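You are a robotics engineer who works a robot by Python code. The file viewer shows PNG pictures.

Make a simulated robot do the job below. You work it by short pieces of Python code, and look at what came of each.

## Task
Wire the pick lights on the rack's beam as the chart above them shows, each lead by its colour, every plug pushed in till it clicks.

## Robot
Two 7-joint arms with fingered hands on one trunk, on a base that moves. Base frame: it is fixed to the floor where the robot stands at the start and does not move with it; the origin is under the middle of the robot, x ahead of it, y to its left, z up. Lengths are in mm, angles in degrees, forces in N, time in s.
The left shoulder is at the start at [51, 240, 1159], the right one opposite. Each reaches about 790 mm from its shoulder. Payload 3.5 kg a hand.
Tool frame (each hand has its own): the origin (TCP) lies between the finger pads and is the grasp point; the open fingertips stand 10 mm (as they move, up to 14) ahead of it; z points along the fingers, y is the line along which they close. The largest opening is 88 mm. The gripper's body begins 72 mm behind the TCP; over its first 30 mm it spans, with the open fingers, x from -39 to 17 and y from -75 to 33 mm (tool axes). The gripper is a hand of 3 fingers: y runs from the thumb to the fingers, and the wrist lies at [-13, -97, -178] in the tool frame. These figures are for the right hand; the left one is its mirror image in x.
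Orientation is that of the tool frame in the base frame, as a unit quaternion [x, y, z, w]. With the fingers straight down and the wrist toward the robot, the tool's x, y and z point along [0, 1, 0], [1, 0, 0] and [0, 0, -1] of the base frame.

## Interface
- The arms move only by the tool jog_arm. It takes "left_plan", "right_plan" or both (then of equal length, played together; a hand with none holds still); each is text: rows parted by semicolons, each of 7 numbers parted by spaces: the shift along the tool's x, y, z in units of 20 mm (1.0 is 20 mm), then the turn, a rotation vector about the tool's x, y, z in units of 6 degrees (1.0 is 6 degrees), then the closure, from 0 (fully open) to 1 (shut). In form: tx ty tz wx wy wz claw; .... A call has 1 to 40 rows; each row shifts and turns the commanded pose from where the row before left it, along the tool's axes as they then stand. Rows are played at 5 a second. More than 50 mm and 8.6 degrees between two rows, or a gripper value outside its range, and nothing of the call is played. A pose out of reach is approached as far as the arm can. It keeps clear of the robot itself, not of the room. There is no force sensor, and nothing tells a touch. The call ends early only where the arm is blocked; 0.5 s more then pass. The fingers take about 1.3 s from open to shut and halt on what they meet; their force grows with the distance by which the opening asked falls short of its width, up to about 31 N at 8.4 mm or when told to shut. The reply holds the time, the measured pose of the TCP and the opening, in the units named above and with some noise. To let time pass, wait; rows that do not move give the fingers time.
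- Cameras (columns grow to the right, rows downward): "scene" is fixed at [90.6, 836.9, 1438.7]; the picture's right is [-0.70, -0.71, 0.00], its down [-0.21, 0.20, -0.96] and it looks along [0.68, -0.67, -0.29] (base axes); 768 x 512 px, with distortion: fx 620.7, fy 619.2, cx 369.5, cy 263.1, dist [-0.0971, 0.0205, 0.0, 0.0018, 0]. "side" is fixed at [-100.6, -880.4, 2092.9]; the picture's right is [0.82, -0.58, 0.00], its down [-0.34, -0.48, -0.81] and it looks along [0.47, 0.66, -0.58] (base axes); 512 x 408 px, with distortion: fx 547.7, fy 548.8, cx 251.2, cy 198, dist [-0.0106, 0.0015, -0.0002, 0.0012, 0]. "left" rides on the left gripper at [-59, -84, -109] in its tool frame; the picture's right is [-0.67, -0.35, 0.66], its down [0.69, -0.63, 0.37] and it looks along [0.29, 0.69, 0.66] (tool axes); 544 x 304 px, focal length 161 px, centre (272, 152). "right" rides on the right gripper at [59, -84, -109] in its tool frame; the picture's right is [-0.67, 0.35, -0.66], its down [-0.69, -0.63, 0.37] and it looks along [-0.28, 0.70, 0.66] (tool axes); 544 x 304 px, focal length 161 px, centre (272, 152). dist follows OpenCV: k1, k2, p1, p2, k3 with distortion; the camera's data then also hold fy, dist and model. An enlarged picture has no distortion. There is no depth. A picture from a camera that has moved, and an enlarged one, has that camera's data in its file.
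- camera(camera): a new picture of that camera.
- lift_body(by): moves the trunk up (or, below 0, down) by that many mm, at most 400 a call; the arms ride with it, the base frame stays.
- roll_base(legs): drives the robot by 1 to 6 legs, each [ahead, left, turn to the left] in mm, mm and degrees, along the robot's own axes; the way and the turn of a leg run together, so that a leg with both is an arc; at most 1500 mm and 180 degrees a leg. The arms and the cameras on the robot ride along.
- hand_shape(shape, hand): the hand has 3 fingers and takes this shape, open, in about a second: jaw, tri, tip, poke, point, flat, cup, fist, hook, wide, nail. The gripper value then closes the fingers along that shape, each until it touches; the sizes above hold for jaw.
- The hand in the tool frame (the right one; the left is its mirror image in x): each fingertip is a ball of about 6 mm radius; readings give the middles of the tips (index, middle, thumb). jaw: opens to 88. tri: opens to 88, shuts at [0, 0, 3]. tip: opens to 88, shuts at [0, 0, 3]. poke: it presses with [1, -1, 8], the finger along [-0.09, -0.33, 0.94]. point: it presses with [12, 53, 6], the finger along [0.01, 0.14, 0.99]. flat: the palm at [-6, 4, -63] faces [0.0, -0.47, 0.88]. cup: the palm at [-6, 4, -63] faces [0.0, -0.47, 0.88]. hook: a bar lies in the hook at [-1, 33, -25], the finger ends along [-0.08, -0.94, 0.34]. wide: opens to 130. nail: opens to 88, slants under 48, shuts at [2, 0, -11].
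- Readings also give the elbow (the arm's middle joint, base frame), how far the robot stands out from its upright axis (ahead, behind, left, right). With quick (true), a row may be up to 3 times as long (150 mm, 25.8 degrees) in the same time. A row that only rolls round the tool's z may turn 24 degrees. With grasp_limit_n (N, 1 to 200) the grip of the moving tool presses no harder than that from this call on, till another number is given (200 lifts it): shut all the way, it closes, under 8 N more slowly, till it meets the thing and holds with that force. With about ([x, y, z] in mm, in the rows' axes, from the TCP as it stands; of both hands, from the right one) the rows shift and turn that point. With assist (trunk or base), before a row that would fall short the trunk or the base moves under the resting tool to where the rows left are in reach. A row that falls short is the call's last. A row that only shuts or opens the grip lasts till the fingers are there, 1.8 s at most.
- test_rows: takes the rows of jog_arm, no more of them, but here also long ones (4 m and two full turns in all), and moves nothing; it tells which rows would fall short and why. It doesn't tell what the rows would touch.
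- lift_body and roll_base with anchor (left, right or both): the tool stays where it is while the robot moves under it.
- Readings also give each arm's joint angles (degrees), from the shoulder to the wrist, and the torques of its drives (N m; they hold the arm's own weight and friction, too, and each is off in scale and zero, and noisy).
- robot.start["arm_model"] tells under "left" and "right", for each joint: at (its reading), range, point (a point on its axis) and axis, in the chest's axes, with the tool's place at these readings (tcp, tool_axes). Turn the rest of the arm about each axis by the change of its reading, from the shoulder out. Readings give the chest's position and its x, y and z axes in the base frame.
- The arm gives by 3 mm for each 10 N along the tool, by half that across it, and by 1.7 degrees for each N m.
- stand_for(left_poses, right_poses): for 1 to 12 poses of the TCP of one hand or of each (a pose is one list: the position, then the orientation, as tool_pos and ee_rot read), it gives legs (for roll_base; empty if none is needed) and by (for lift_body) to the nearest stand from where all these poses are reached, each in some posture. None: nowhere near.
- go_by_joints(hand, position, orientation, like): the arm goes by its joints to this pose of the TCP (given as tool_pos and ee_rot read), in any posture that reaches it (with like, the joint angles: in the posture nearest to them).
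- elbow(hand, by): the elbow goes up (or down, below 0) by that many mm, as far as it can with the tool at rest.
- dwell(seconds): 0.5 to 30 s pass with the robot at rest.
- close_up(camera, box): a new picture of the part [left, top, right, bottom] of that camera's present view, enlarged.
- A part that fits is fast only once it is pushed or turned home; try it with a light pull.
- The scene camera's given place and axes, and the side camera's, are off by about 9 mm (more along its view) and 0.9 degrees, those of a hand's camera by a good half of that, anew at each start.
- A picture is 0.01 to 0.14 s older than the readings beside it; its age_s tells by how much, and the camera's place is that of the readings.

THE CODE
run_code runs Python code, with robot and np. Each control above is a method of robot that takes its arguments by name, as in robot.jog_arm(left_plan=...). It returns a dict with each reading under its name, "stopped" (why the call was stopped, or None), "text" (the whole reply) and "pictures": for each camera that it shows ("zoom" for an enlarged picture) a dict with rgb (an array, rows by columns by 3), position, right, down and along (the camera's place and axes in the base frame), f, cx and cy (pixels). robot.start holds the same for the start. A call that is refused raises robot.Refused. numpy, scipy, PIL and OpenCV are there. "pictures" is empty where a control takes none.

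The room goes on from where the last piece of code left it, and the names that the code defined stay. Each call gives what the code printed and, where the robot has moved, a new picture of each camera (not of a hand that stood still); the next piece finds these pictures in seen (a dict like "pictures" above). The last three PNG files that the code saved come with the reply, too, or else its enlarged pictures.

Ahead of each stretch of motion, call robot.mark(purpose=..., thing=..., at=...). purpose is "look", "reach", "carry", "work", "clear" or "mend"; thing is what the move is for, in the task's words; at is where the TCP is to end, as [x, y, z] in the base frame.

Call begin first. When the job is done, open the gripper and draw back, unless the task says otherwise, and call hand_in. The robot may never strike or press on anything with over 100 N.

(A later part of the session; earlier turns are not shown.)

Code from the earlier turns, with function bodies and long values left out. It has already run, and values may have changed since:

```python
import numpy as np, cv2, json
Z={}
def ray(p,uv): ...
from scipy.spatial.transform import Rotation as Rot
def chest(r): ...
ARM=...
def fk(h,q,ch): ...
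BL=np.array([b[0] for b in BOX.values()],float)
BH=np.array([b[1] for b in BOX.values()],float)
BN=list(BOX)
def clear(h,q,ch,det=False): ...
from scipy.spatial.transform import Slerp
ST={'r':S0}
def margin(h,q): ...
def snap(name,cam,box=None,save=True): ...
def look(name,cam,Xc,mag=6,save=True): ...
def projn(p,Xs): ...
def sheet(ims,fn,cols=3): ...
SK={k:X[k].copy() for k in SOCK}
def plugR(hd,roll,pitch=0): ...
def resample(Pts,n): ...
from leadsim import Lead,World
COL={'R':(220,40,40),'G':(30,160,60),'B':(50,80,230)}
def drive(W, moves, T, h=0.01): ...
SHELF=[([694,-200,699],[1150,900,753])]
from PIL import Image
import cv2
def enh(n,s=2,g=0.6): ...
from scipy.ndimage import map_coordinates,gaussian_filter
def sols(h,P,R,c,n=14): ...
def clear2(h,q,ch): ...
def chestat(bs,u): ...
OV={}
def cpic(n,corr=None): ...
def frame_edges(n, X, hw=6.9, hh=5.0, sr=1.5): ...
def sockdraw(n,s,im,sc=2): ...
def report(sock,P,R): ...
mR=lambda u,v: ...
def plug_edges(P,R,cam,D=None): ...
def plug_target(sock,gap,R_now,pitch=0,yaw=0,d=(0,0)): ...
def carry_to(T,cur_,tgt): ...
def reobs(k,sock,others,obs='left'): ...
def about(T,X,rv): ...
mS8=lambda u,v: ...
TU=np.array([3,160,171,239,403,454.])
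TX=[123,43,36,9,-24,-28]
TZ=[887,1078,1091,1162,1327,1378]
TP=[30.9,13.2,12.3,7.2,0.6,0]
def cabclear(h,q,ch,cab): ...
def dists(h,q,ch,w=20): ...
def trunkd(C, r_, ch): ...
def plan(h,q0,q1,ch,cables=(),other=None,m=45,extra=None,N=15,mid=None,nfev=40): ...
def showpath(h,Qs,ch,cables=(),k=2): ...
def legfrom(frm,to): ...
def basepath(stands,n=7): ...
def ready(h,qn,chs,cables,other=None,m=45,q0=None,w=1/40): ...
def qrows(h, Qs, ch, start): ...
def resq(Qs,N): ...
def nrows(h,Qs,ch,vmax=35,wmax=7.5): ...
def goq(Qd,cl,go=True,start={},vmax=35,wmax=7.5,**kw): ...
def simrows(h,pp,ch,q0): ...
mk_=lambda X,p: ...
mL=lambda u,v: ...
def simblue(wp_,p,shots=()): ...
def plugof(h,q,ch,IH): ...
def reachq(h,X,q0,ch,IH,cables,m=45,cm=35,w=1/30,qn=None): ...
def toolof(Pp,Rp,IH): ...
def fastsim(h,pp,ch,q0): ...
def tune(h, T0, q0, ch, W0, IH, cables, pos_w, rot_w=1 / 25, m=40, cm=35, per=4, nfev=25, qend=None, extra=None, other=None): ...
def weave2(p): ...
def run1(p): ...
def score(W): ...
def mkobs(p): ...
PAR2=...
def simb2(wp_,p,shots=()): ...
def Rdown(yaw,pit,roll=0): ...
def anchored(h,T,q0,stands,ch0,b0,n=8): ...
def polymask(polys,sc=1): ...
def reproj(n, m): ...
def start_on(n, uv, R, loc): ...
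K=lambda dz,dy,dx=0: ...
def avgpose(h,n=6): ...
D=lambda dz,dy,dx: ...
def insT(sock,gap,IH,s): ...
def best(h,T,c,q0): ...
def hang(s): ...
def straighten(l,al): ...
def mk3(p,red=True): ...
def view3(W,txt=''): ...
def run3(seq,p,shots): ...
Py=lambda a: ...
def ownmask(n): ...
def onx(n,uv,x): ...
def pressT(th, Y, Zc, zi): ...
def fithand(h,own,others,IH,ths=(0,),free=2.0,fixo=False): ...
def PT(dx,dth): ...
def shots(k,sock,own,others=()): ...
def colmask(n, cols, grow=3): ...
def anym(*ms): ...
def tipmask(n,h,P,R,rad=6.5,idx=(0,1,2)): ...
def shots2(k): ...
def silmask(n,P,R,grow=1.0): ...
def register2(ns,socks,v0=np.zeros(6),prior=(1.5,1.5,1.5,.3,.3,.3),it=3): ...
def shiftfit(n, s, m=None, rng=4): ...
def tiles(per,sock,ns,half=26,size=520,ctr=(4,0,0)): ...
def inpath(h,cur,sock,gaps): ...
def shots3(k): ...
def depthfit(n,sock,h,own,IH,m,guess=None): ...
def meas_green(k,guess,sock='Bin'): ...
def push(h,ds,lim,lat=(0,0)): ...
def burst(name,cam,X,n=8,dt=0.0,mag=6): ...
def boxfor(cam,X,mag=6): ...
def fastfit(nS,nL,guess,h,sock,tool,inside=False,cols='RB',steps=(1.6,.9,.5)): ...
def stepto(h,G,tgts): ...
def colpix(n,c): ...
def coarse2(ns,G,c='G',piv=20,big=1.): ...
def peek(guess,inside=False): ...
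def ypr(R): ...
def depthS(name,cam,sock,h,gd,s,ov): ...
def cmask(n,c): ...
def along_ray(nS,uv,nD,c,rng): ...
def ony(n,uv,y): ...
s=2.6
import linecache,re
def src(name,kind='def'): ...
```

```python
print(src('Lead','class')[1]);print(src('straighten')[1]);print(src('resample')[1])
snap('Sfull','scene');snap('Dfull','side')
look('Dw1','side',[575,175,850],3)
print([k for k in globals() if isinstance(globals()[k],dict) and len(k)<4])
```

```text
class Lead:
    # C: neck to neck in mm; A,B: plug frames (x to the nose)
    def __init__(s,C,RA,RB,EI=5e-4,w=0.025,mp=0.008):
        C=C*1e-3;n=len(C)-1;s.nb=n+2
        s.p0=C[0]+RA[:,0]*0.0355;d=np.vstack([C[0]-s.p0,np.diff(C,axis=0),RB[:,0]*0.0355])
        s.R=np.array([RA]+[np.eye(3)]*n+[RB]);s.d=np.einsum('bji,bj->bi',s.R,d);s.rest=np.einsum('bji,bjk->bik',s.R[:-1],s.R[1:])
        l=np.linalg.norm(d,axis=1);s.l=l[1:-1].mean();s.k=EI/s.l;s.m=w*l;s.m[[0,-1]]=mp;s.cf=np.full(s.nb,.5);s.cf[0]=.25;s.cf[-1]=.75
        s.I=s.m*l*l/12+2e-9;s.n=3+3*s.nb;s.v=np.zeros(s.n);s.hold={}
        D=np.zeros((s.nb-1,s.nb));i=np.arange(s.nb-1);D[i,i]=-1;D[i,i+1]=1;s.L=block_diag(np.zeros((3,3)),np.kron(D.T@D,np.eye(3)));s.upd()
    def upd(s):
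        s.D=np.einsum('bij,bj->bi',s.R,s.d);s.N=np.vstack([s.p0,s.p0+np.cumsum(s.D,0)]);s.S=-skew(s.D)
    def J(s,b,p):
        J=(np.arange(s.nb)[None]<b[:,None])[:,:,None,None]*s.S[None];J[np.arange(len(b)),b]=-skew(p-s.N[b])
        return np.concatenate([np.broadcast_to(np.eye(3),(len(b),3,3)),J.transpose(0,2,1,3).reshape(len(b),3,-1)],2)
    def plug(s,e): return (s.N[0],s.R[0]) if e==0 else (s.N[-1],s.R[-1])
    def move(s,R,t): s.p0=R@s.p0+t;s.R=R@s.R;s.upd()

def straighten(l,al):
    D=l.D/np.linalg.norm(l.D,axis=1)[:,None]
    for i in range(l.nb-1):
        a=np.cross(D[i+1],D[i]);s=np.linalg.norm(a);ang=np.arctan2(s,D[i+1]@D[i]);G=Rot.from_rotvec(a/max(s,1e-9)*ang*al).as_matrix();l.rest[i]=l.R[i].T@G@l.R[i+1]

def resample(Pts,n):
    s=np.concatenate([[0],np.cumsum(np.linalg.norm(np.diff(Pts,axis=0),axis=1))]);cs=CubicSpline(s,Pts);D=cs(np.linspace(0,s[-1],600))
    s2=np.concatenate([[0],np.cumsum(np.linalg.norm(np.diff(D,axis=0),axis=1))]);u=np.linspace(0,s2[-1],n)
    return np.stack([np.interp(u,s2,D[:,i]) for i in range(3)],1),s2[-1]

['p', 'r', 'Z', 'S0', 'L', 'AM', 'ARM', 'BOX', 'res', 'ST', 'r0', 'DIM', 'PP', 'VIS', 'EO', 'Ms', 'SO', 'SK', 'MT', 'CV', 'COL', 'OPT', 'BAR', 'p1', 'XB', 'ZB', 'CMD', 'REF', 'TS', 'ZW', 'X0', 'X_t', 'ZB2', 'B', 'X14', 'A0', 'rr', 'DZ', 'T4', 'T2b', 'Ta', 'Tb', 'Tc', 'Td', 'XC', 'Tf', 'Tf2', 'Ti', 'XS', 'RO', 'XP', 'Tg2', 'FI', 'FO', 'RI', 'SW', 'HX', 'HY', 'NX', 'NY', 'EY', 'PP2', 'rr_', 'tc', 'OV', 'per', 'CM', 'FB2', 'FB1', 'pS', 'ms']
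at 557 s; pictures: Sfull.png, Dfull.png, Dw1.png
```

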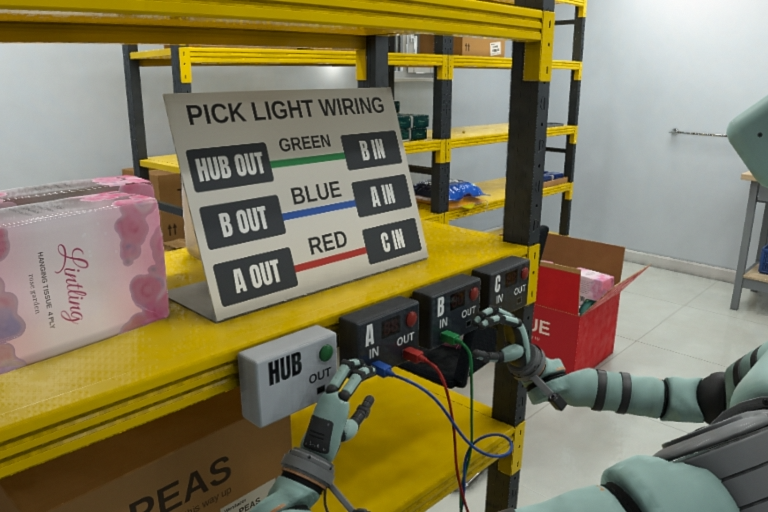

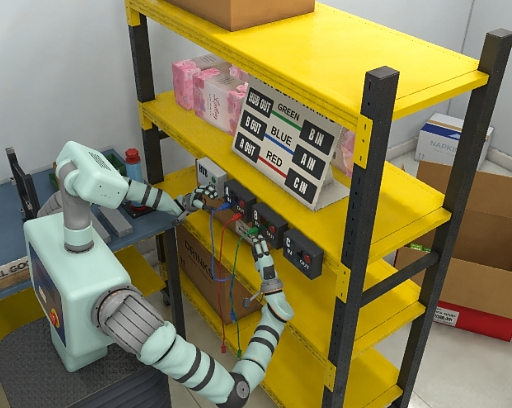

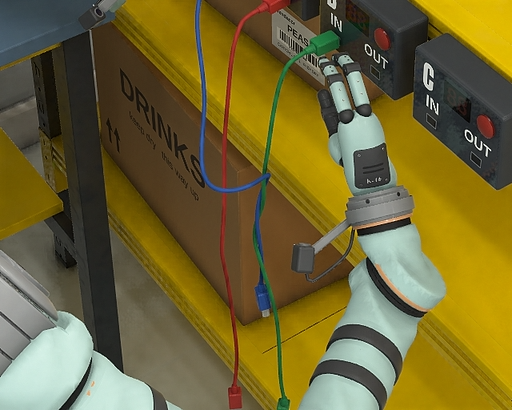

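```python
look('Dw2','side',[575,165,830],6,save=False);OV['Dw2']=OV['Da5']
look('Dw3','side',[580,180,560],6,save=False);OV['Dw3']=OV['Da5']
look('Sw2','scene',[560,170,930],4,save=False);OV['Sw2']=OV['Sg5']
Image.fromarray(enh('Dw2',2,.8)).save('o1.png');Image.fromarray(enh('Dw3',2,.8)).save('o2.png');Image.fromarray(enh('Sw2',1.3,.7)).save('o3.png')
```

```text
at 557 s; pictures: o1.png, o2.png, o3.png
```

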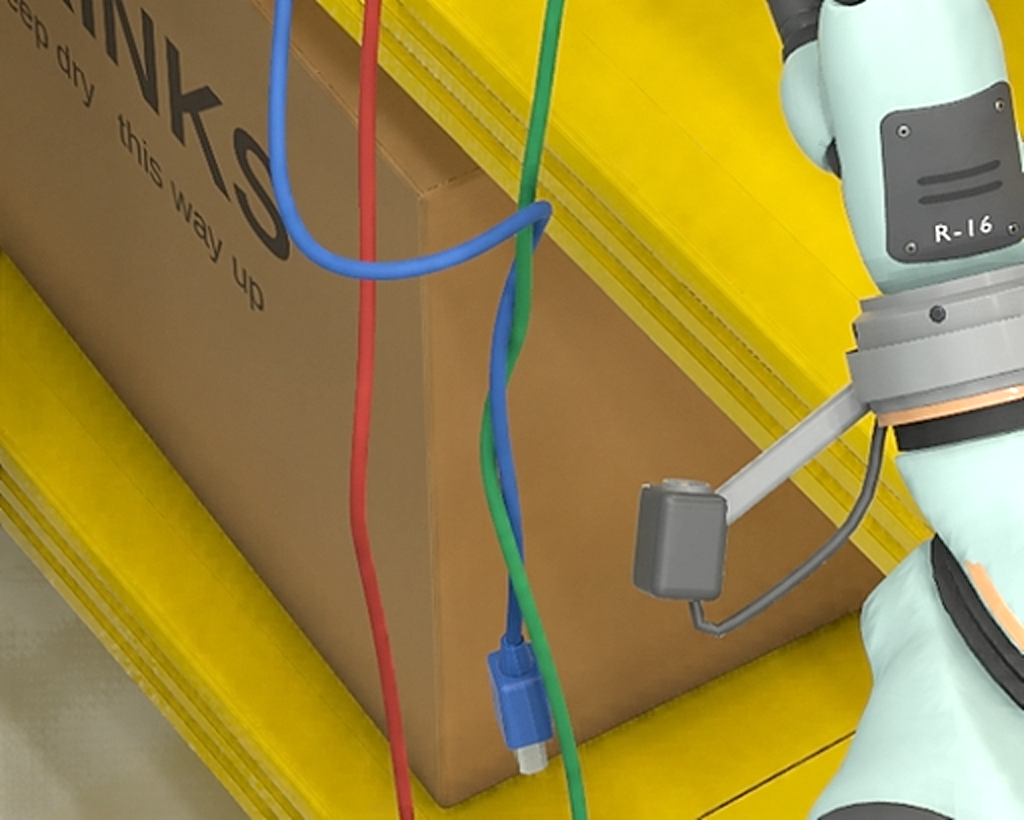

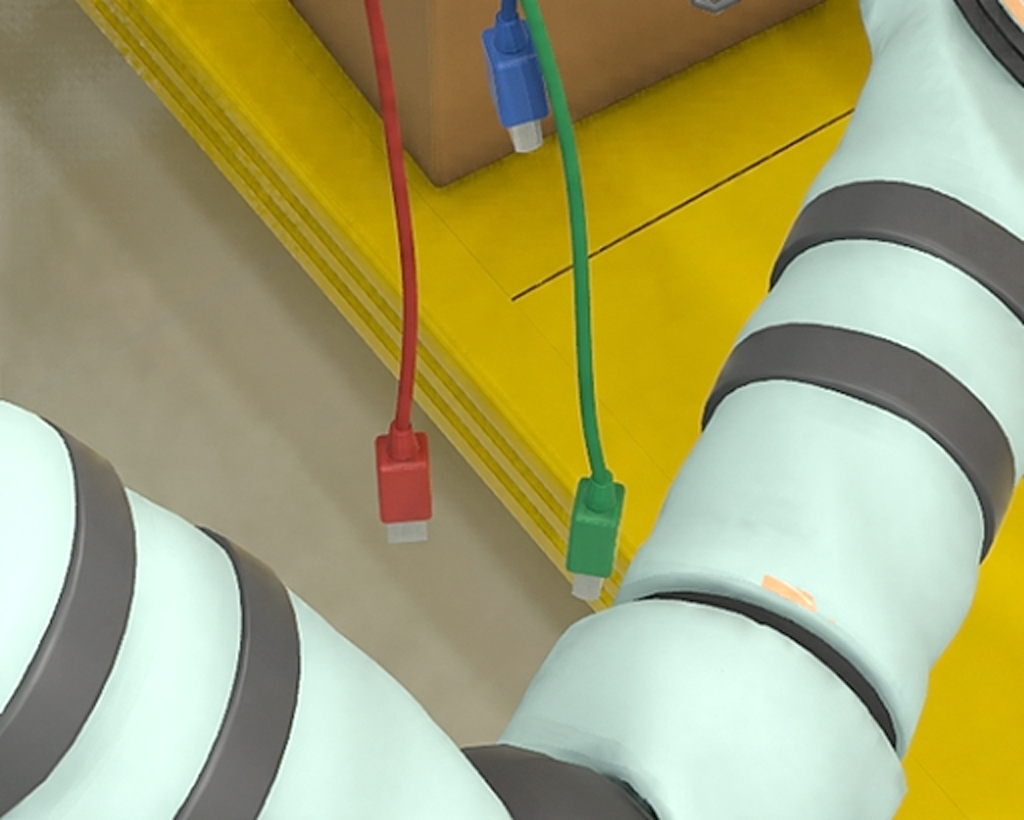

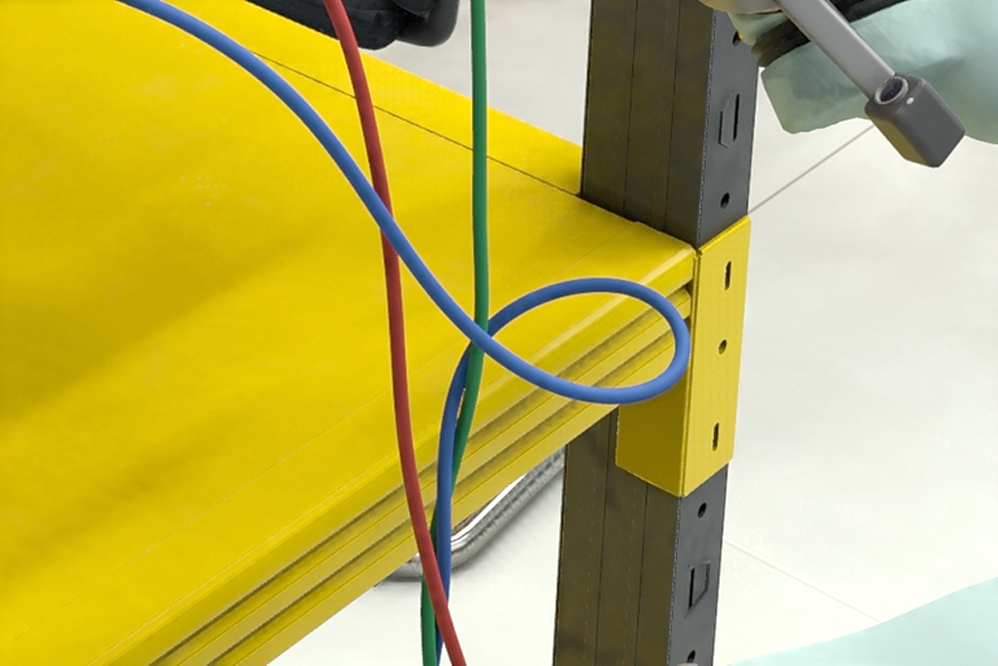

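```python
L=linecache.cache['code372'][2];print(''.join(L[-14:])[:2500]);print(SHELF)
import os;print(os.cpu_count())
```

```text
for z,a,b,c,t in sorted(S,key=lambda s:s[0]):cv2.line(im,f(a),f(b),COL[c],t,cv2.LINE_AA)
    cv2.putText(im,txt,(4,14),0,0.45,(0,0,0));cv2.rectangle(im,(0,0),(639,469),(0,0,0));return im
[([694, -200, 699], [1150, 900, 753])]
2
at 557 s; pictures: none, as the robot has not moved
```

```python
print(PAR2)
def mk4(p,n=33):
    up=lambda s:SK[s]-[35.5,0,0]
    ax=lambda z:np.array([np.interp(z,[505,700,817,916,1024],[588,576,574,578,588]),np.interp(z,[505,700,817,916,1024],[155,160,168,158,149]),z])
    zz=np.linspace(908,770,12);az=np.radians(np.interp(zz,[770,908],[800,350]));rr_=2.6;o=np.stack([np.cos(az),np.sin(az),0*az],1)*rr_
    A_=np.array([ax(z) for z in zz])
    Gc=np.vstack([up('Bin'),[598,141,1056],[588,149,1024],[582,154,970],A_-o,ax(735)-[0,8,0],ax(690)-[0,10,0],ax(620)-[0,4,0],ax(541)])
    Bc=np.vstack([up('Ain'),[592,286,1062],[565,262,1020],[537,211,962],[508,165,944],[520,135,940],[550,130,933],[574,143,921],A_+o,ax(736)+[-2,4,0]])
    Rc=np.array([up('Aout'),[592,222,1056],[577,217,1020],[566,210,930],[556,205,843],[562,212,650],[565,215,521]],float)
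    Ls=[]
    for C,Rb_ in ((Gc,plugR(55+90,0,-90)),(Bc,plugR(70+90,0,-90)),(Rc,plugR(-32+90,0,-90))):
        C,l=resample(np.array(C,float),n);Ls.append(Lead(C,plugR(0,90),Rb_,EI=p['EI'],mp=p['mp']));straighten(Ls[-1],p['al']);print(round(l),end=' ')
    W=World(Ls,SHELF+[([650,-100,1050],[694,480,1137])],mu=p['mu'],muc=p['muc'],r=.0023)
    drive(W,{(i,0):(SK[s],plugR(0,90)) for i,s in enumerate(['Bin','Ain','Aout'])},.05);return W
def view4(W,txt='',s=.62):
    im=np.full((470,560,3),245,np.uint8)
    fr=lambda p:(int(170-(p[1]-190)*s),int(30+(1090-p[2])*s));sd=lambda p:(int(490+(p[0]-620)*s),int(30+(1090-p[2])*s))
    for f,key in ((fr,lambda a:-a[0]),(sd,lambda a:-a[1])):
        S=[]
        for l,c in zip(W.L,'GBR'):
            N=l.N*1e3
            for i in range(l.nb):
                for k in range(4):
                    a,b=N[i]+(N[i+1]-N[i])*k/4,N[i]+(N[i+1]-N[i])*(k+1)/4;S.append((key((a+b)/2),a,b,c,8 if (i==0 and k<3) or (i==l.nb-1 and k>0) else 3))
        for z,a,b,c,t in sorted(S,key=lambda s:s[0]):cv2.line(im,f(a),f(b),COL[c],t,cv2.LINE_AA)
    cv2.putText(im,txt,(4,14),0,0.45,(0,0,0));cv2.rectangle(im,(0,0),(559,469),(0,0,0));return im
import copy,time
t0=time.time();ims=[];W0s=[]
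for p in (dict(EI=3e-4,mp=.008,al=.7,mu=.5,muc=.5),dict(EI=3e-4,mp=.008,al=1.,mu=.5,muc=.5),dict(EI=2e-4,mp=.005,al=.85,mu=.5,muc=.9)):
    W=mk4(p);ims.append(view4(W,'start'));drive(W,{},2.);ims.append(view4(W,str(p)));W0s.append(W);print([(l.plug(1)[0]*1e3).round() for l in W.L])
sheet(ims,'o1.png',3);print(time.time()-t0)
```

```text
[{'EI': 0.00025, 'mu': 0.3, 'muc': 0.3, 'mp': 0.006, 'al': 0.5}, {'EI': 0.0002, 'mu': 0.5, 'muc': 1.0, 'mp': 0.005, 'al': 1.0}, {'EI': 0.0005, 'mu': 0.6, 'muc': 0.7, 'mp': 0.006, 'al': 0.3}]
544 514 567 [array([574., 113., 498.]), array([576., 295., 534.]), array([570., 223., 475.])]
544 514 567 [array([564., 120., 501.]), array([568., 289., 533.]), array([561., 221., 477.])]
544 514 567 [array([576., 121., 497.]), array([572., 302., 531.]), array([574., 220., 474.])]
14.19446873664856
at 557 s; pictures: o1.png
```

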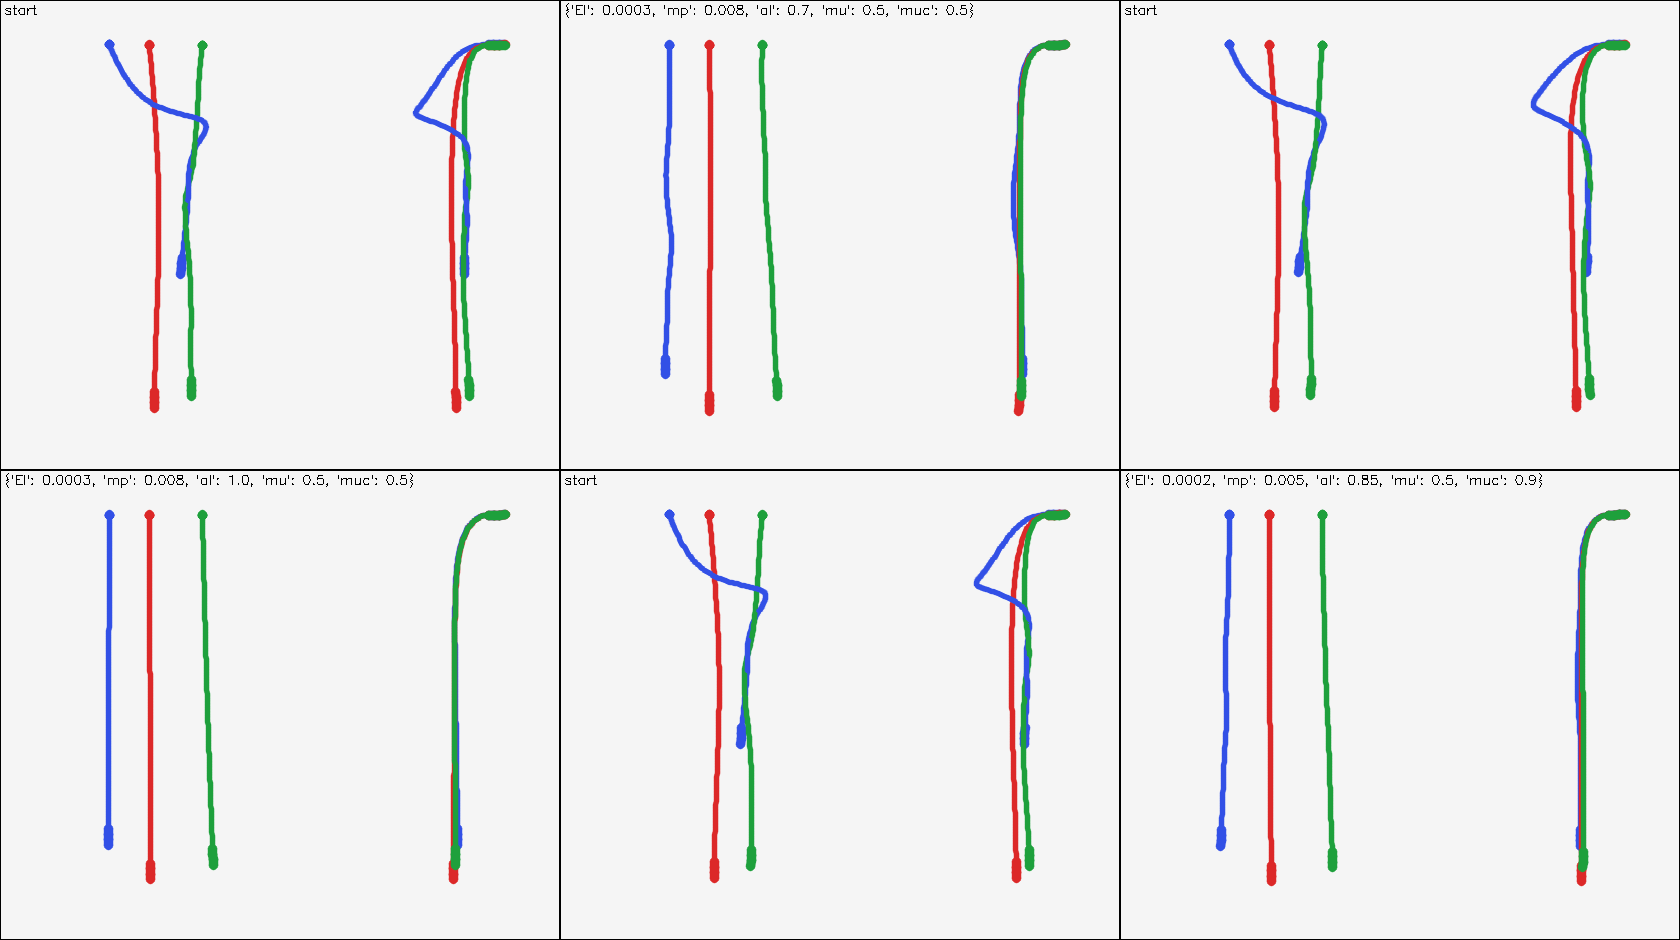

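```python
def wind(W):
    # Gauss linking integral of green and blue (open curves)
    a=W.L[0].N;b=W.L[1].N
    def sub(N,k=6):
        return np.vstack([N[:-1,None]*(1-t)+N[1:,None]*t for t in [0]][0] if 0 else [N[i]+(N[i+1]-N[i])*t for i in range(len(N)-1) for t in np.arange(k)/k]+[N[-1]])
    a=sub(a);b=sub(b);da=np.diff(a,axis=0);db=np.diff(b,axis=0);r=(a[1:]+a[:-1])[:,None]/2-((b[1:]+b[:-1])/2)[None]
    return float((np.einsum('ijk,ijk->ij',r,np.cross(da[:,None],db[None]))/np.linalg.norm(r,axis=2)**3).sum()/4/np.pi)
t0=time.time()
for p in (dict(EI=3e-4,mp=.008,al=.7,mu=.5,muc=1.),dict(EI=3e-4,mp=.005,al=.3,mu=.5,muc=1.),dict(EI=3e-4,mp=.005,al=1.,mu=.5,muc=2.)):
    W=mk4(p);o=[]
    for k in range(10):
        o.append((round(wind(W),2),int(W.L[1].plug(1)[0][2]*1e3)));drive(W,{},.15)
    print(p,o)
print(time.time()-t0)
```

```text
544 514 567 {'EI': 0.0003, 'mp': 0.008, 'al': 0.7, 'mu': 0.5, 'muc': 1.0} [(-1.94, 696), (-1.72, 694), (-1.63, 692), (-1.63, 693), (-1.66, 692), (-1.66, 692), (-1.64, 692), (-1.65, 692), (-1.65, 692), (-1.65, 692)]
544 514 567 {'EI': 0.0003, 'mp': 0.005, 'al': 0.3, 'mu': 0.5, 'muc': 1.0} [(-1.97, 695), (-1.84, 692), (-1.71, 692), (-1.73, 692), (-1.74, 692), (-1.73, 692), (-1.73, 691), (-1.73, 691), (-1.73, 691), (-1.73, 691)]
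544 514 567 {'EI': 0.0003, 'mp': 0.005, 'al': 1.0, 'mu': 0.5, 'muc': 2.0} [(-1.91, 699), (-1.68, 706), (-1.38, 694), (-1.25, 695), (-1.09, 686), (-0.81, 643), (-0.65, 599), (-0.46, 567), (-0.21, 547), (-0.05, 539)]
9.92878007888794
at 557 s; pictures: none, as the robot has not moved
```

```python
class WorldF(World):
    def step(s,h=0.01,it=5):
        for l in s.L:
            if getattr(l,'Mf',0):
                e1=Rot.from_matrix(l.R[1:]@(l.R[:-1]@l.r1).transpose(0,2,1)).as_rotvec();e2=Rot.from_matrix(l.R[1:]@(l.R[:-1]@l.r2).transpose(0,2,1)).as_rotvec()
                m=np.linalg.norm(e2,axis=1)[:,None];e2=e2*np.minimum(1,l.Mf/l.k2/np.maximum(m,1e-12))
                rs=lambda e:l.R[:-1].transpose(0,2,1)@Rot.from_rotvec(-e).as_matrix()@l.R[1:]
                l.r2=rs(e2);l.rest=rs((l.k1*e1+l.k2*e2)/l.k)
        World.step(s,h,it)
def mk5(p):
    W=mk4(dict(p,al=0));W.__class__=WorldF
    for l in W.L:
        l.r2=l.rest.copy();straighten(l,p['al']);l.Mf=p.get('Mf',0)
        if l.Mf:l.r1=l.rest.copy();l.k1=l.k;l.k2=3*l.k;l.k=l.k1+l.k2
    drive(W,{},1.5);return W
PAR3=[dict(EI=3e-4,mp=.008,al=.7,mu=.5,muc=1.),dict(EI=3e-4,mp=.005,al=.3,mu=.5,muc=1.),dict(EI=2e-4,mp=.006,al=1.,mu=.5,muc=.8,Mf=6e-4),dict(EI=2e-4,mp=.006,al=.8,mu=.5,muc=.6,Mf=12e-4)]
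t0=time.time();W0s=[mk5(p) for p in PAR3]
print([(round(wind(W),2),[(l.plug(1)[0]*1e3).round().tolist() for l in W.L]) for W in W0s])
sheet([view4(W,str(p)) for W,p in zip(W0s,PAR3)],'o1.png',2);print(time.time()-t0)
```

```text
544 514 567 544 514 567 544 514 567 544 514 567 [(-0.02, [[574.0, 179.0, 498.0], [558.0, 275.0, 535.0], [572.0, 238.0, 475.0]]), (-1.7, [[592.0, 144.0, 494.0], [609.0, 140.0, 687.0], [579.0, 220.0, 473.0]]), (-1.65, [[588.0, 135.0, 495.0], [604.0, 127.0, 688.0], [571.0, 222.0, 475.0]]), (-1.71, [[589.0, 140.0, 495.0], [604.0, 136.0, 684.0], [576.0, 220.0, 475.0]])]
14.906054258346558
at 557 s; pictures: o1.png
```

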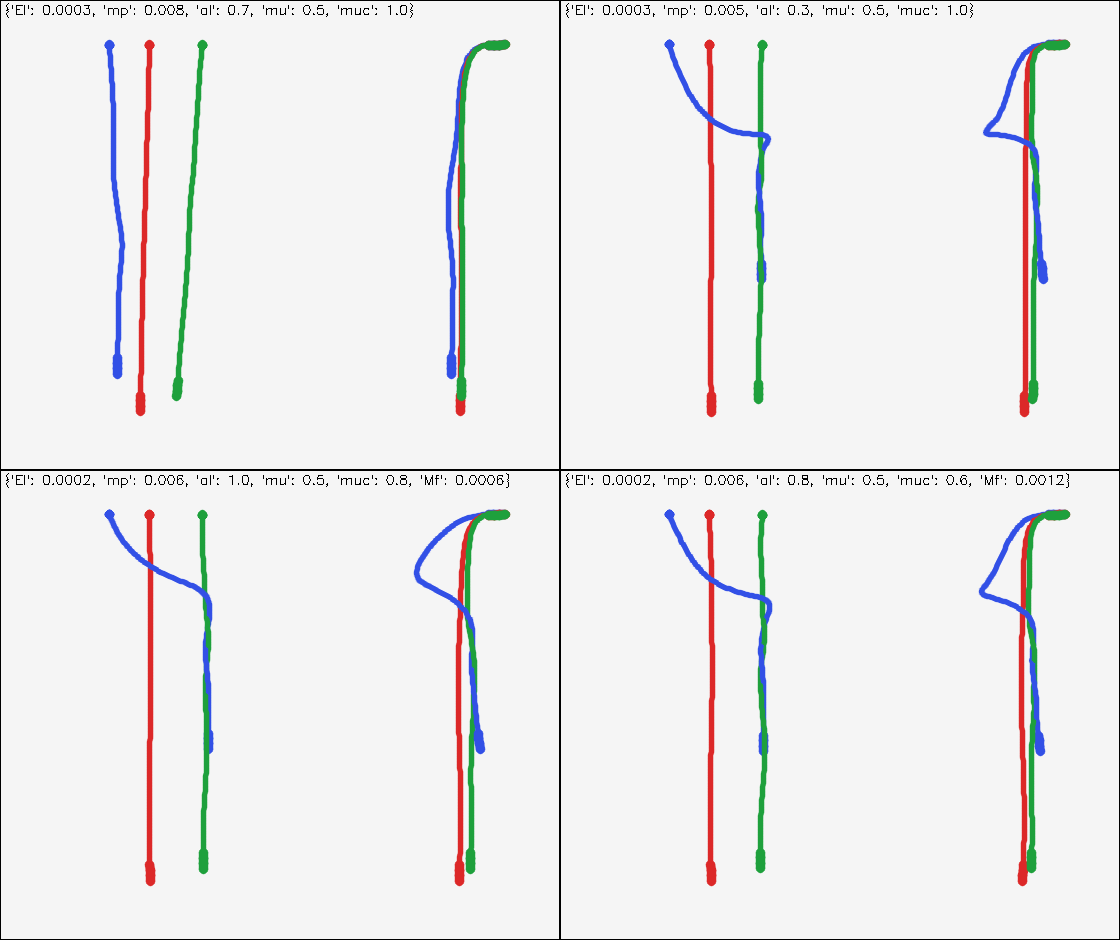

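```python
W0s=W0s[1:];PAR3=PAR3[1:]
def orbit(W,turns,a0=300,rx=(90,70),ry=(110,40),T=2.5,c=(590,145),shots=None,zb=497,log=None):
    P0,R0=W.L[0].plug(1);P0=P0*1e3;R0=R0.copy();n=int(round(turns*12));Lg=1066-zb-40;fm=0
    for k in range(n+1):
        a=np.radians(a0-30*k);x=np.cos(a)*(rx[0] if np.cos(a)<0 else rx[1]);y=np.sin(a)*(ry[0] if np.sin(a)<0 else ry[1]);rr=np.hypot(x,y)
        P=np.array([c[0]+x,c[1]+y,zb+8+rr**2/2/250]);fm=max(fm,drive(W,{(0,1):(P,R0)},.6 if k==0 else T/12))
        if log is not None and k%3==0:log.append((round(wind(W),2),int(W.L[1].plug(1)[0][2]*1e3)))
        if shots is not None and k%6==0 and k>0:shots.append(view4(W,'orbit %.1f wind %.2f F %.2f'%(k/12,wind(W),fm)))
    return fm
def tohub(W,shots=None):
    R0=W.L[0].plug(1)[1].copy();fm=0;hd=np.degrees(np.arctan2(R0[1,1],R0[0,1]))
    Re=min([plugR(0,90),plugR(0,-90)],key=lambda R:Rot.from_matrix(R@R0.T).magnitude());sl=Slerp([0,1],Rot.from_matrix([R0,Re]))
    for P,t,T in (([470,170,600],0.0,1.),([450,300,800],.3,1.5),([520,380,1020],.9,1.5),([625,384,1066],1,1.),([650,384,1066],1,1.)):
        fm=max(fm,drive(W,{(0,1):(np.array(P,float),sl(t).as_matrix())},T))
    drive(W,{},1.)
    if shots is not None:shots.append(view4(W,'hub wind %.2f F %.2f end %.2f'%(wind(W),fm,np.linalg.norm(W.F[(0,1)]))))
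t0=time.time();ims=[];Wd=[]
for W_ in W0s:
    W=copy.deepcopy(W_);tohub(W,ims);Wd.append(W)
sheet(ims,'o1.png',3);print(time.time()-t0)
```

```text
47.23226976394653
at 557 s; pictures: o1.png
```

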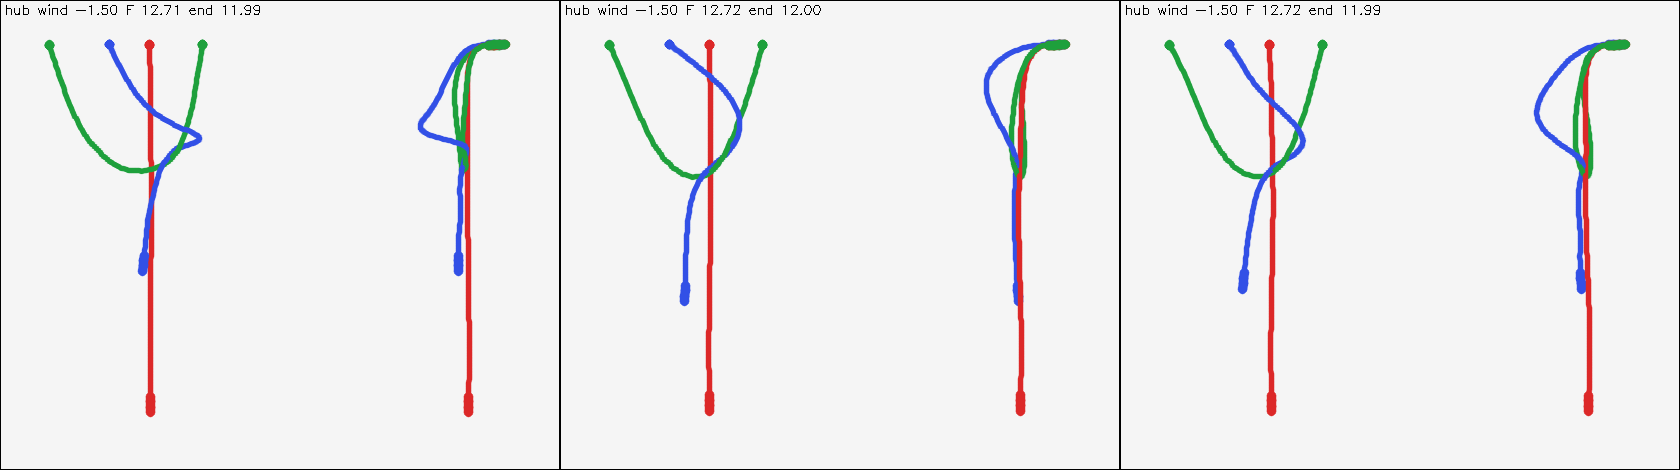

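```python
t0=time.time();ims=[];Wo=[]
for W_ in W0s:
    W=copy.deepcopy(W_);lg=[];orbit(W,1.5,shots=ims,log=lg);Wo.append(W);print(lg)
sheet(ims,'o2.png',3);print(time.time()-t0)
```

```text
[(-1.95, 687), (-1.81, 686), (-1.64, 686), (-1.41, 690), (-1.34, 693), (-1.22, 686), (-1.33, 650)]
[(-1.65, 715), (-1.79, 690), (-1.62, 637), (-1.22, 581), (-1.01, 571), (-0.92, 560), (-0.93, 545)]
[(-1.94, 694), (-1.85, 684), (-1.72, 660), (-1.67, 652), (-1.85, 653), (-1.87, 638), (-1.74, 615)]
30.925472259521484
at 557 s; pictures: o2.png
```

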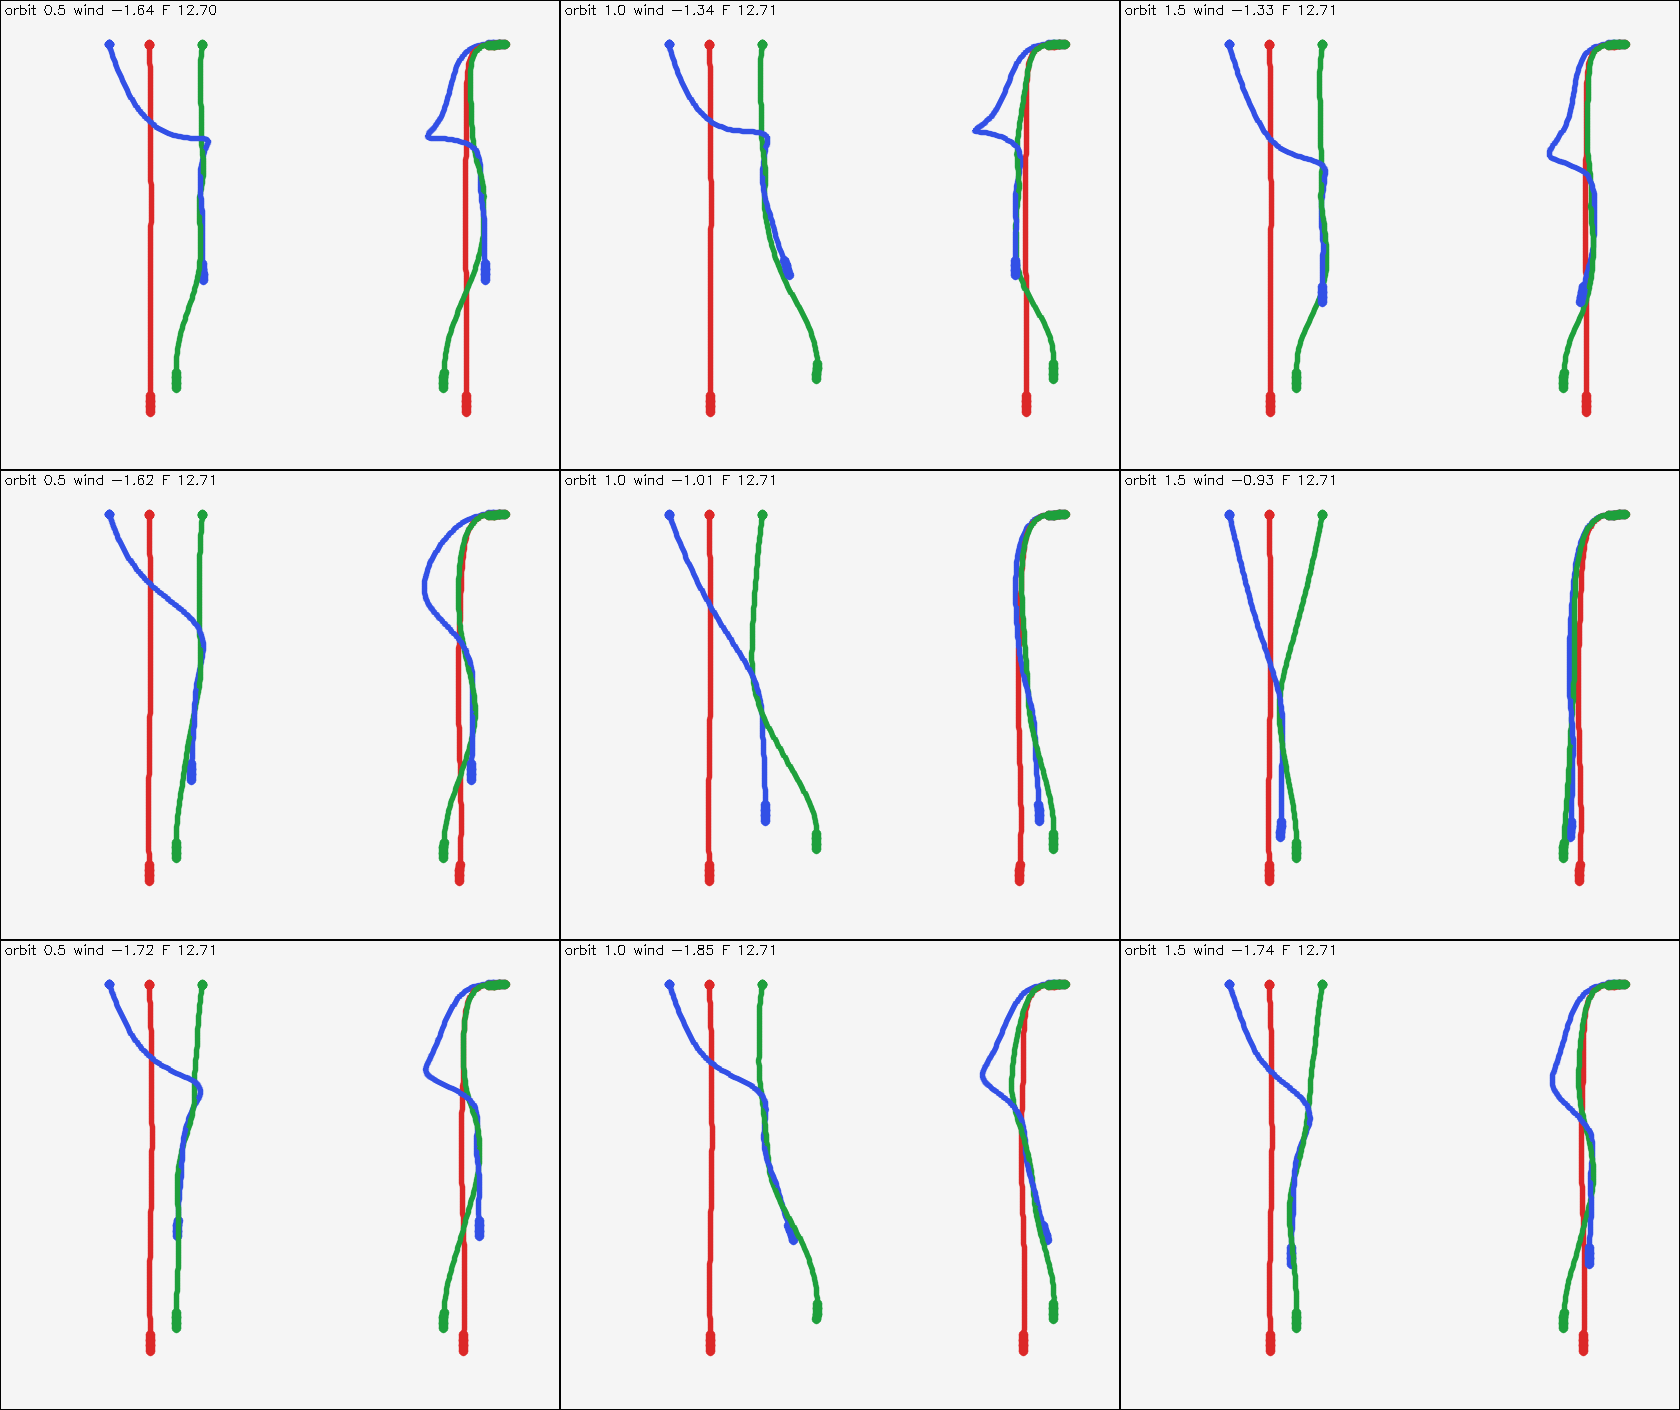

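```python
for W in W0s+Wd+Wo:W.boxes=W.boxes[:1]+[(np.array([.652,-.1,1.05]),np.array([.694,.48,1.137]))]
def tosock(W,i,wps,shots=None,sgn=None):
    R0=W.L[i].plug(1)[1].copy();out=[]
    Re=min([plugR(0,90),plugR(0,-90)],key=lambda R:Rot.from_matrix(R@R0.T).magnitude());sl=Slerp([0,1],Rot.from_matrix([R0,Re]))
    for P,t,T in wps:
        drive(W,{(i,1):(np.array(P,float),sl(t).as_matrix())},T);out.append(round(float(np.linalg.norm(W.F[(i,1)])),2))
    drive(W,{},.5);F=W.F[(i,1)]
    if shots is not None:shots.append(view4(W,'wind %.2f F %s end %s'%(wind(W),out,F.round(2))))
t0=time.time();ims=[];We=[]
for W_ in Wd:
    W=copy.deepcopy(W_);tosock(W,1,(([500,200,740],0,1.),([470,120,880],.3,1.2),([540,74,1040],.9,1.2),([625,74,1066],1,1.),([650,74,1066],1,.6)),ims);We.append(W)
sheet(ims,'o1.png',3);print(time.time()-t0)
```

```text
38.37546229362488
at 557 s; pictures: o1.png
```

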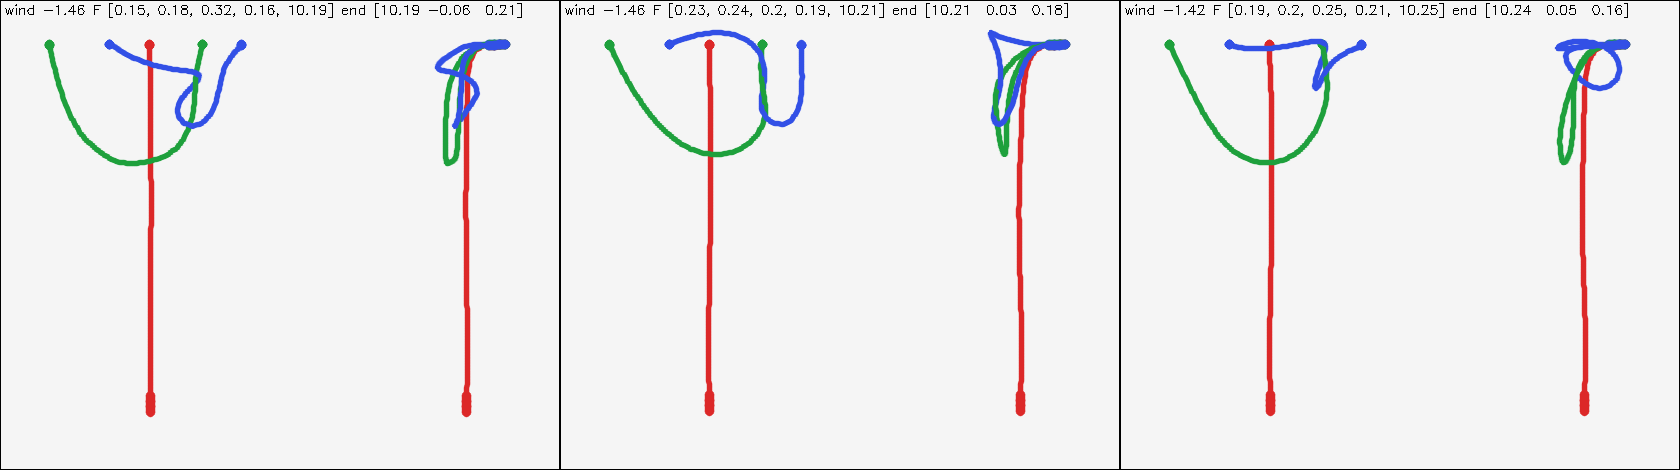

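```python
print(ARM['left']['rng'].tolist(),ARM['right']['rng'].tolist())
for n,a,b in zip(BN,BL,BH):print(n,a.tolist(),b.tolist())
print(chest(ST['r']))
```

```text
[[-66.0, 170.0], [-23.0, 147.0], [-147.0, 147.0], [2.0, 144.0], [-164.0, 164.0], [-164.0, 164.0], [-172.0, 172.0]] [[-66.0, 170.0], [-23.0, 147.0], [-147.0, 147.0], [2.0, 144.0], [-164.0, 164.0], [-164.0, 164.0], [-172.0, 172.0]]
shelf [694.0, -200.0, 699.0] [1150.0, 900.0, 753.0]
upper [694.0, -200.0, 1088.0] [1150.0, 900.0, 1139.0]
lights [645.0, -103.0, 1048.0] [694.0, 476.0, 1139.0]
post [688.0, -205.0, 0.0] [756.0, -163.0, 2000.0]
post2 [1090.0, -205.0, 0.0] [1150.0, -163.0, 2000.0]
brace [750.0, -205.0, 950.0] [1100.0, -170.0, 995.0]
carton [775.0, 326.0, 749.0] [1146.0, 720.0, 972.0]
bench [-600.0, 614.0, 690.0] [650.0, 1400.0, 802.0]
top [694.0, -200.0, 1430.0] [1150.0, 900.0, 1530.0]
chart [730.0, 0.0, 1139.0] [900.0, 480.0, 1400.0]
film [500.0, 690.0, 800.0] [620.0, 820.0, 1100.0]
frame [60.0, 725.0, 800.0] [200.0, 950.0, 1140.0]
sign [-200.0, 645.0, 800.0] [165.0, 685.0, 875.0]
low [694.0, -200.0, 245.0] [1150.0, 900.0, 299.0]
drinks [730.0, 390.0, 305.0] [1100.0, 800.0, 600.0]
benchlow [-600.0, 630.0, 150.0] [640.0, 1400.0, 320.0]
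wall [-900.0, -2000.0, 0.0] [-612.0, 1400.0, 2500.0]
benchleg [590.0, 645.0, 0.0] [645.0, 700.0, 700.0]
bars [225.0, 650.0, 800.0] [470.0, 845.0, 828.0]
(array([ 116.7,  168.9, 1164.9]), array([[ 0.99, -0.  ,  0.12],
       [ 0.  ,  1.  ,  0.  ],
       [-0.12, -0.  ,  0.99]]))
at 557 s; pictures: none, as the robot has not moved
```

```python
print(TU,TX,TZ,TP)
def hgrasp(h,X,hd,th=21,back=17):
    # hanging plug, X its body front, nose down; hd heading of the fingers
    t=np.radians(th);a=np.radians(hd);z=np.array([np.cos(a)*np.cos(t),np.sin(a)*np.cos(t),-np.sin(t)]);y=np.array([-np.sin(a),np.cos(a),0])*(1 if h=='left' else -1)
    R=np.stack([np.cross(y,z),y,z],1);return np.array(X,float)+[0,0,back]-R@[0,0,3],R
G1=np.array([588,153,505.]);R2=np.array([565,215,485.])
def poly(Pts,n=40):return resample(np.array(Pts,float),n)[0]
redc=poly([[614,223.6,1066],[592,222,1056],[577,217,1020],[566,210,930],[556,205,843],[562,212,650],[565,215,472]],50)
bluec=poly([[614,287.6,1066],[592,286,1062],[565,262,1020],[537,211,962],[508,165,944],[520,135,940],[550,130,933],[574,143,921],[574,168,817],[575,160,688]],50)
greenc=poly([[615,137.7,1066],[598,141,1056],[588,149,1024],[578,158,916],[574,168,817],[578,152,690],[588,153,560]],50)
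t0=time.time()
for hd in (55,-125):
  for bs in ([106,168,0],[106,250,0],[106,60,0]):
    for u in (0,80):
        c=chestat(bs,u);T=hgrasp('left',G1,hd);S=sols('left',*T,c,8)
        for fam in (1,-1):
            S_=[q for q in S if q[5]*fam>0]
            if not S_:continue
            sc=lambda q:min(margin('left',q),clear2('left',q,c)-10,trunkd(*dists('left',q,c)[:2],c).min()-50,110-abs(q[5]))
            q=max(S_,key=sc);print(hd,bs,u,round(sc(q)),q.round().astype(int).tolist(),'elbow',fk('left',q,c)[2][3].round().tolist(),'room',clear('left',q,c,True),'red',round(cabclear('left',q,c,redc)),'blue',round(cabclear('left',q,c,bluec)))
print(time.time()-t0)
```

```text
[  3. 160. 171. 239. 403. 454.] [123, 43, 36, 9, -24, -28] [887, 1078, 1091, 1162, 1327, 1378] [30.9, 13.2, 12.3, 7.2, 0.6, 0]
-125 [106, 168, 0] 0 8 [52, 42, -46, 94, -74, 40, 164] elbow [418.0, 555.0, 643.0] room (20, 5, 'bench') red 9 blue 110
-125 [106, 168, 0] 0 51 [43, 29, -28, 93, 113, -59, 17] elbow [374.0, 515.0, 600.0] room (71, 4, 'bench') red 9 blue 110
-125 [106, 168, 0] 80 48 [55, 30, -64, 59, -40, 48, 124] elbow [424.0, 494.0, 743.0] room (65, 5, 'bench') red 9 blue 110
-125 [106, 168, 0] 80 38 [42, 15, -24, 58, 123, -69, -7] elbow [366.0, 448.0, 695.0] room (76, 12, 'drinks') red 9 blue 110
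-125 [106, 250, 0] 0 22 [107, 33, -125, 89, 72, 42, 62] elbow [581.0, 520.0, 806.0] room (39, 5, 'bench') red 9 blue 110
-125 [106, 250, 0] 0 38 [45, 15, -27, 88, 98, -60, 22] elbow [377.0, 521.0, 583.0] room (50, 3, 'bench') red 9 blue 110
-125 [106, 250, 0] 80 44 [73, 21, -99, 51, 14, 42, 100] elbow [481.0, 505.0, 781.0] room (54, 5, 'bench') red 9 blue 110
-125 [106, 250, 0] 80 37 [78, 20, -110, 51, -127, -46, -64] elbow [492.0, 494.0, 795.0] room (65, 5, 'bench') red 9 blue 110
-125 [106, 60, 0] 0 46 [84, 66, -100, 94, 13, 42, 96] elbow [492.0, 503.0, 789.0] room (56, 5, 'bench') red 9 blue 110
-125 [106, 60, 0] 0 36 [36, 38, -18, 93, 128, -71, 11] elbow [346.0, 460.0, 619.0] room (76, 12, 'drinks') red 9 blue 110
-125 [106, 60, 0] 80 37 [41, 31, -32, 58, -77, 73, 126] elbow [369.0, 416.0, 720.0] room (76, 12, 'drinks') red 9 blue 110
-125 [106, 60, 0] 80 34 [75, 42, -113, 59, -128, -64, -59] elbow [479.0, 420.0, 822.0] room (76, 12, 'drinks') red 9 blue 110
4.711332082748413
at 557 s; pictures: none, as the robot has not moved
```

```python
for W in W0s:W.boxes=W.boxes[:1]
t0=time.time();ims=[];Wb=[]
for W_ in W0s:
    W=copy.deepcopy(W_);tosock(W,0,(([610,200,510],0,.7),([610,300,550],.05,1.),([540,380,720],.35,1.5)),ims);tosock(W,0,(([530,390,1000],.85,1.8),([625,384,1066],1,1.),([650,384,1066],1,.6)),ims);Wb.append(W);print([(l.plug(1)[0]*1e3).round().tolist() for l in W.L])
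sheet(ims[::2]+ims[1::2],'o1.png',3);print(time.time()-t0)
```

```text
[[650.0, 384.0, 1066.0], [585.0, 280.0, 648.0], [570.0, 283.0, 480.0]]
[[650.0, 384.0, 1066.0], [572.0, 255.0, 614.0], [573.0, 270.0, 478.0]]
[[650.0, 384.0, 1066.0], [575.0, 300.0, 635.0], [587.0, 284.0, 480.0]]
57.1184024810791
at 557 s; pictures: o1.png
```

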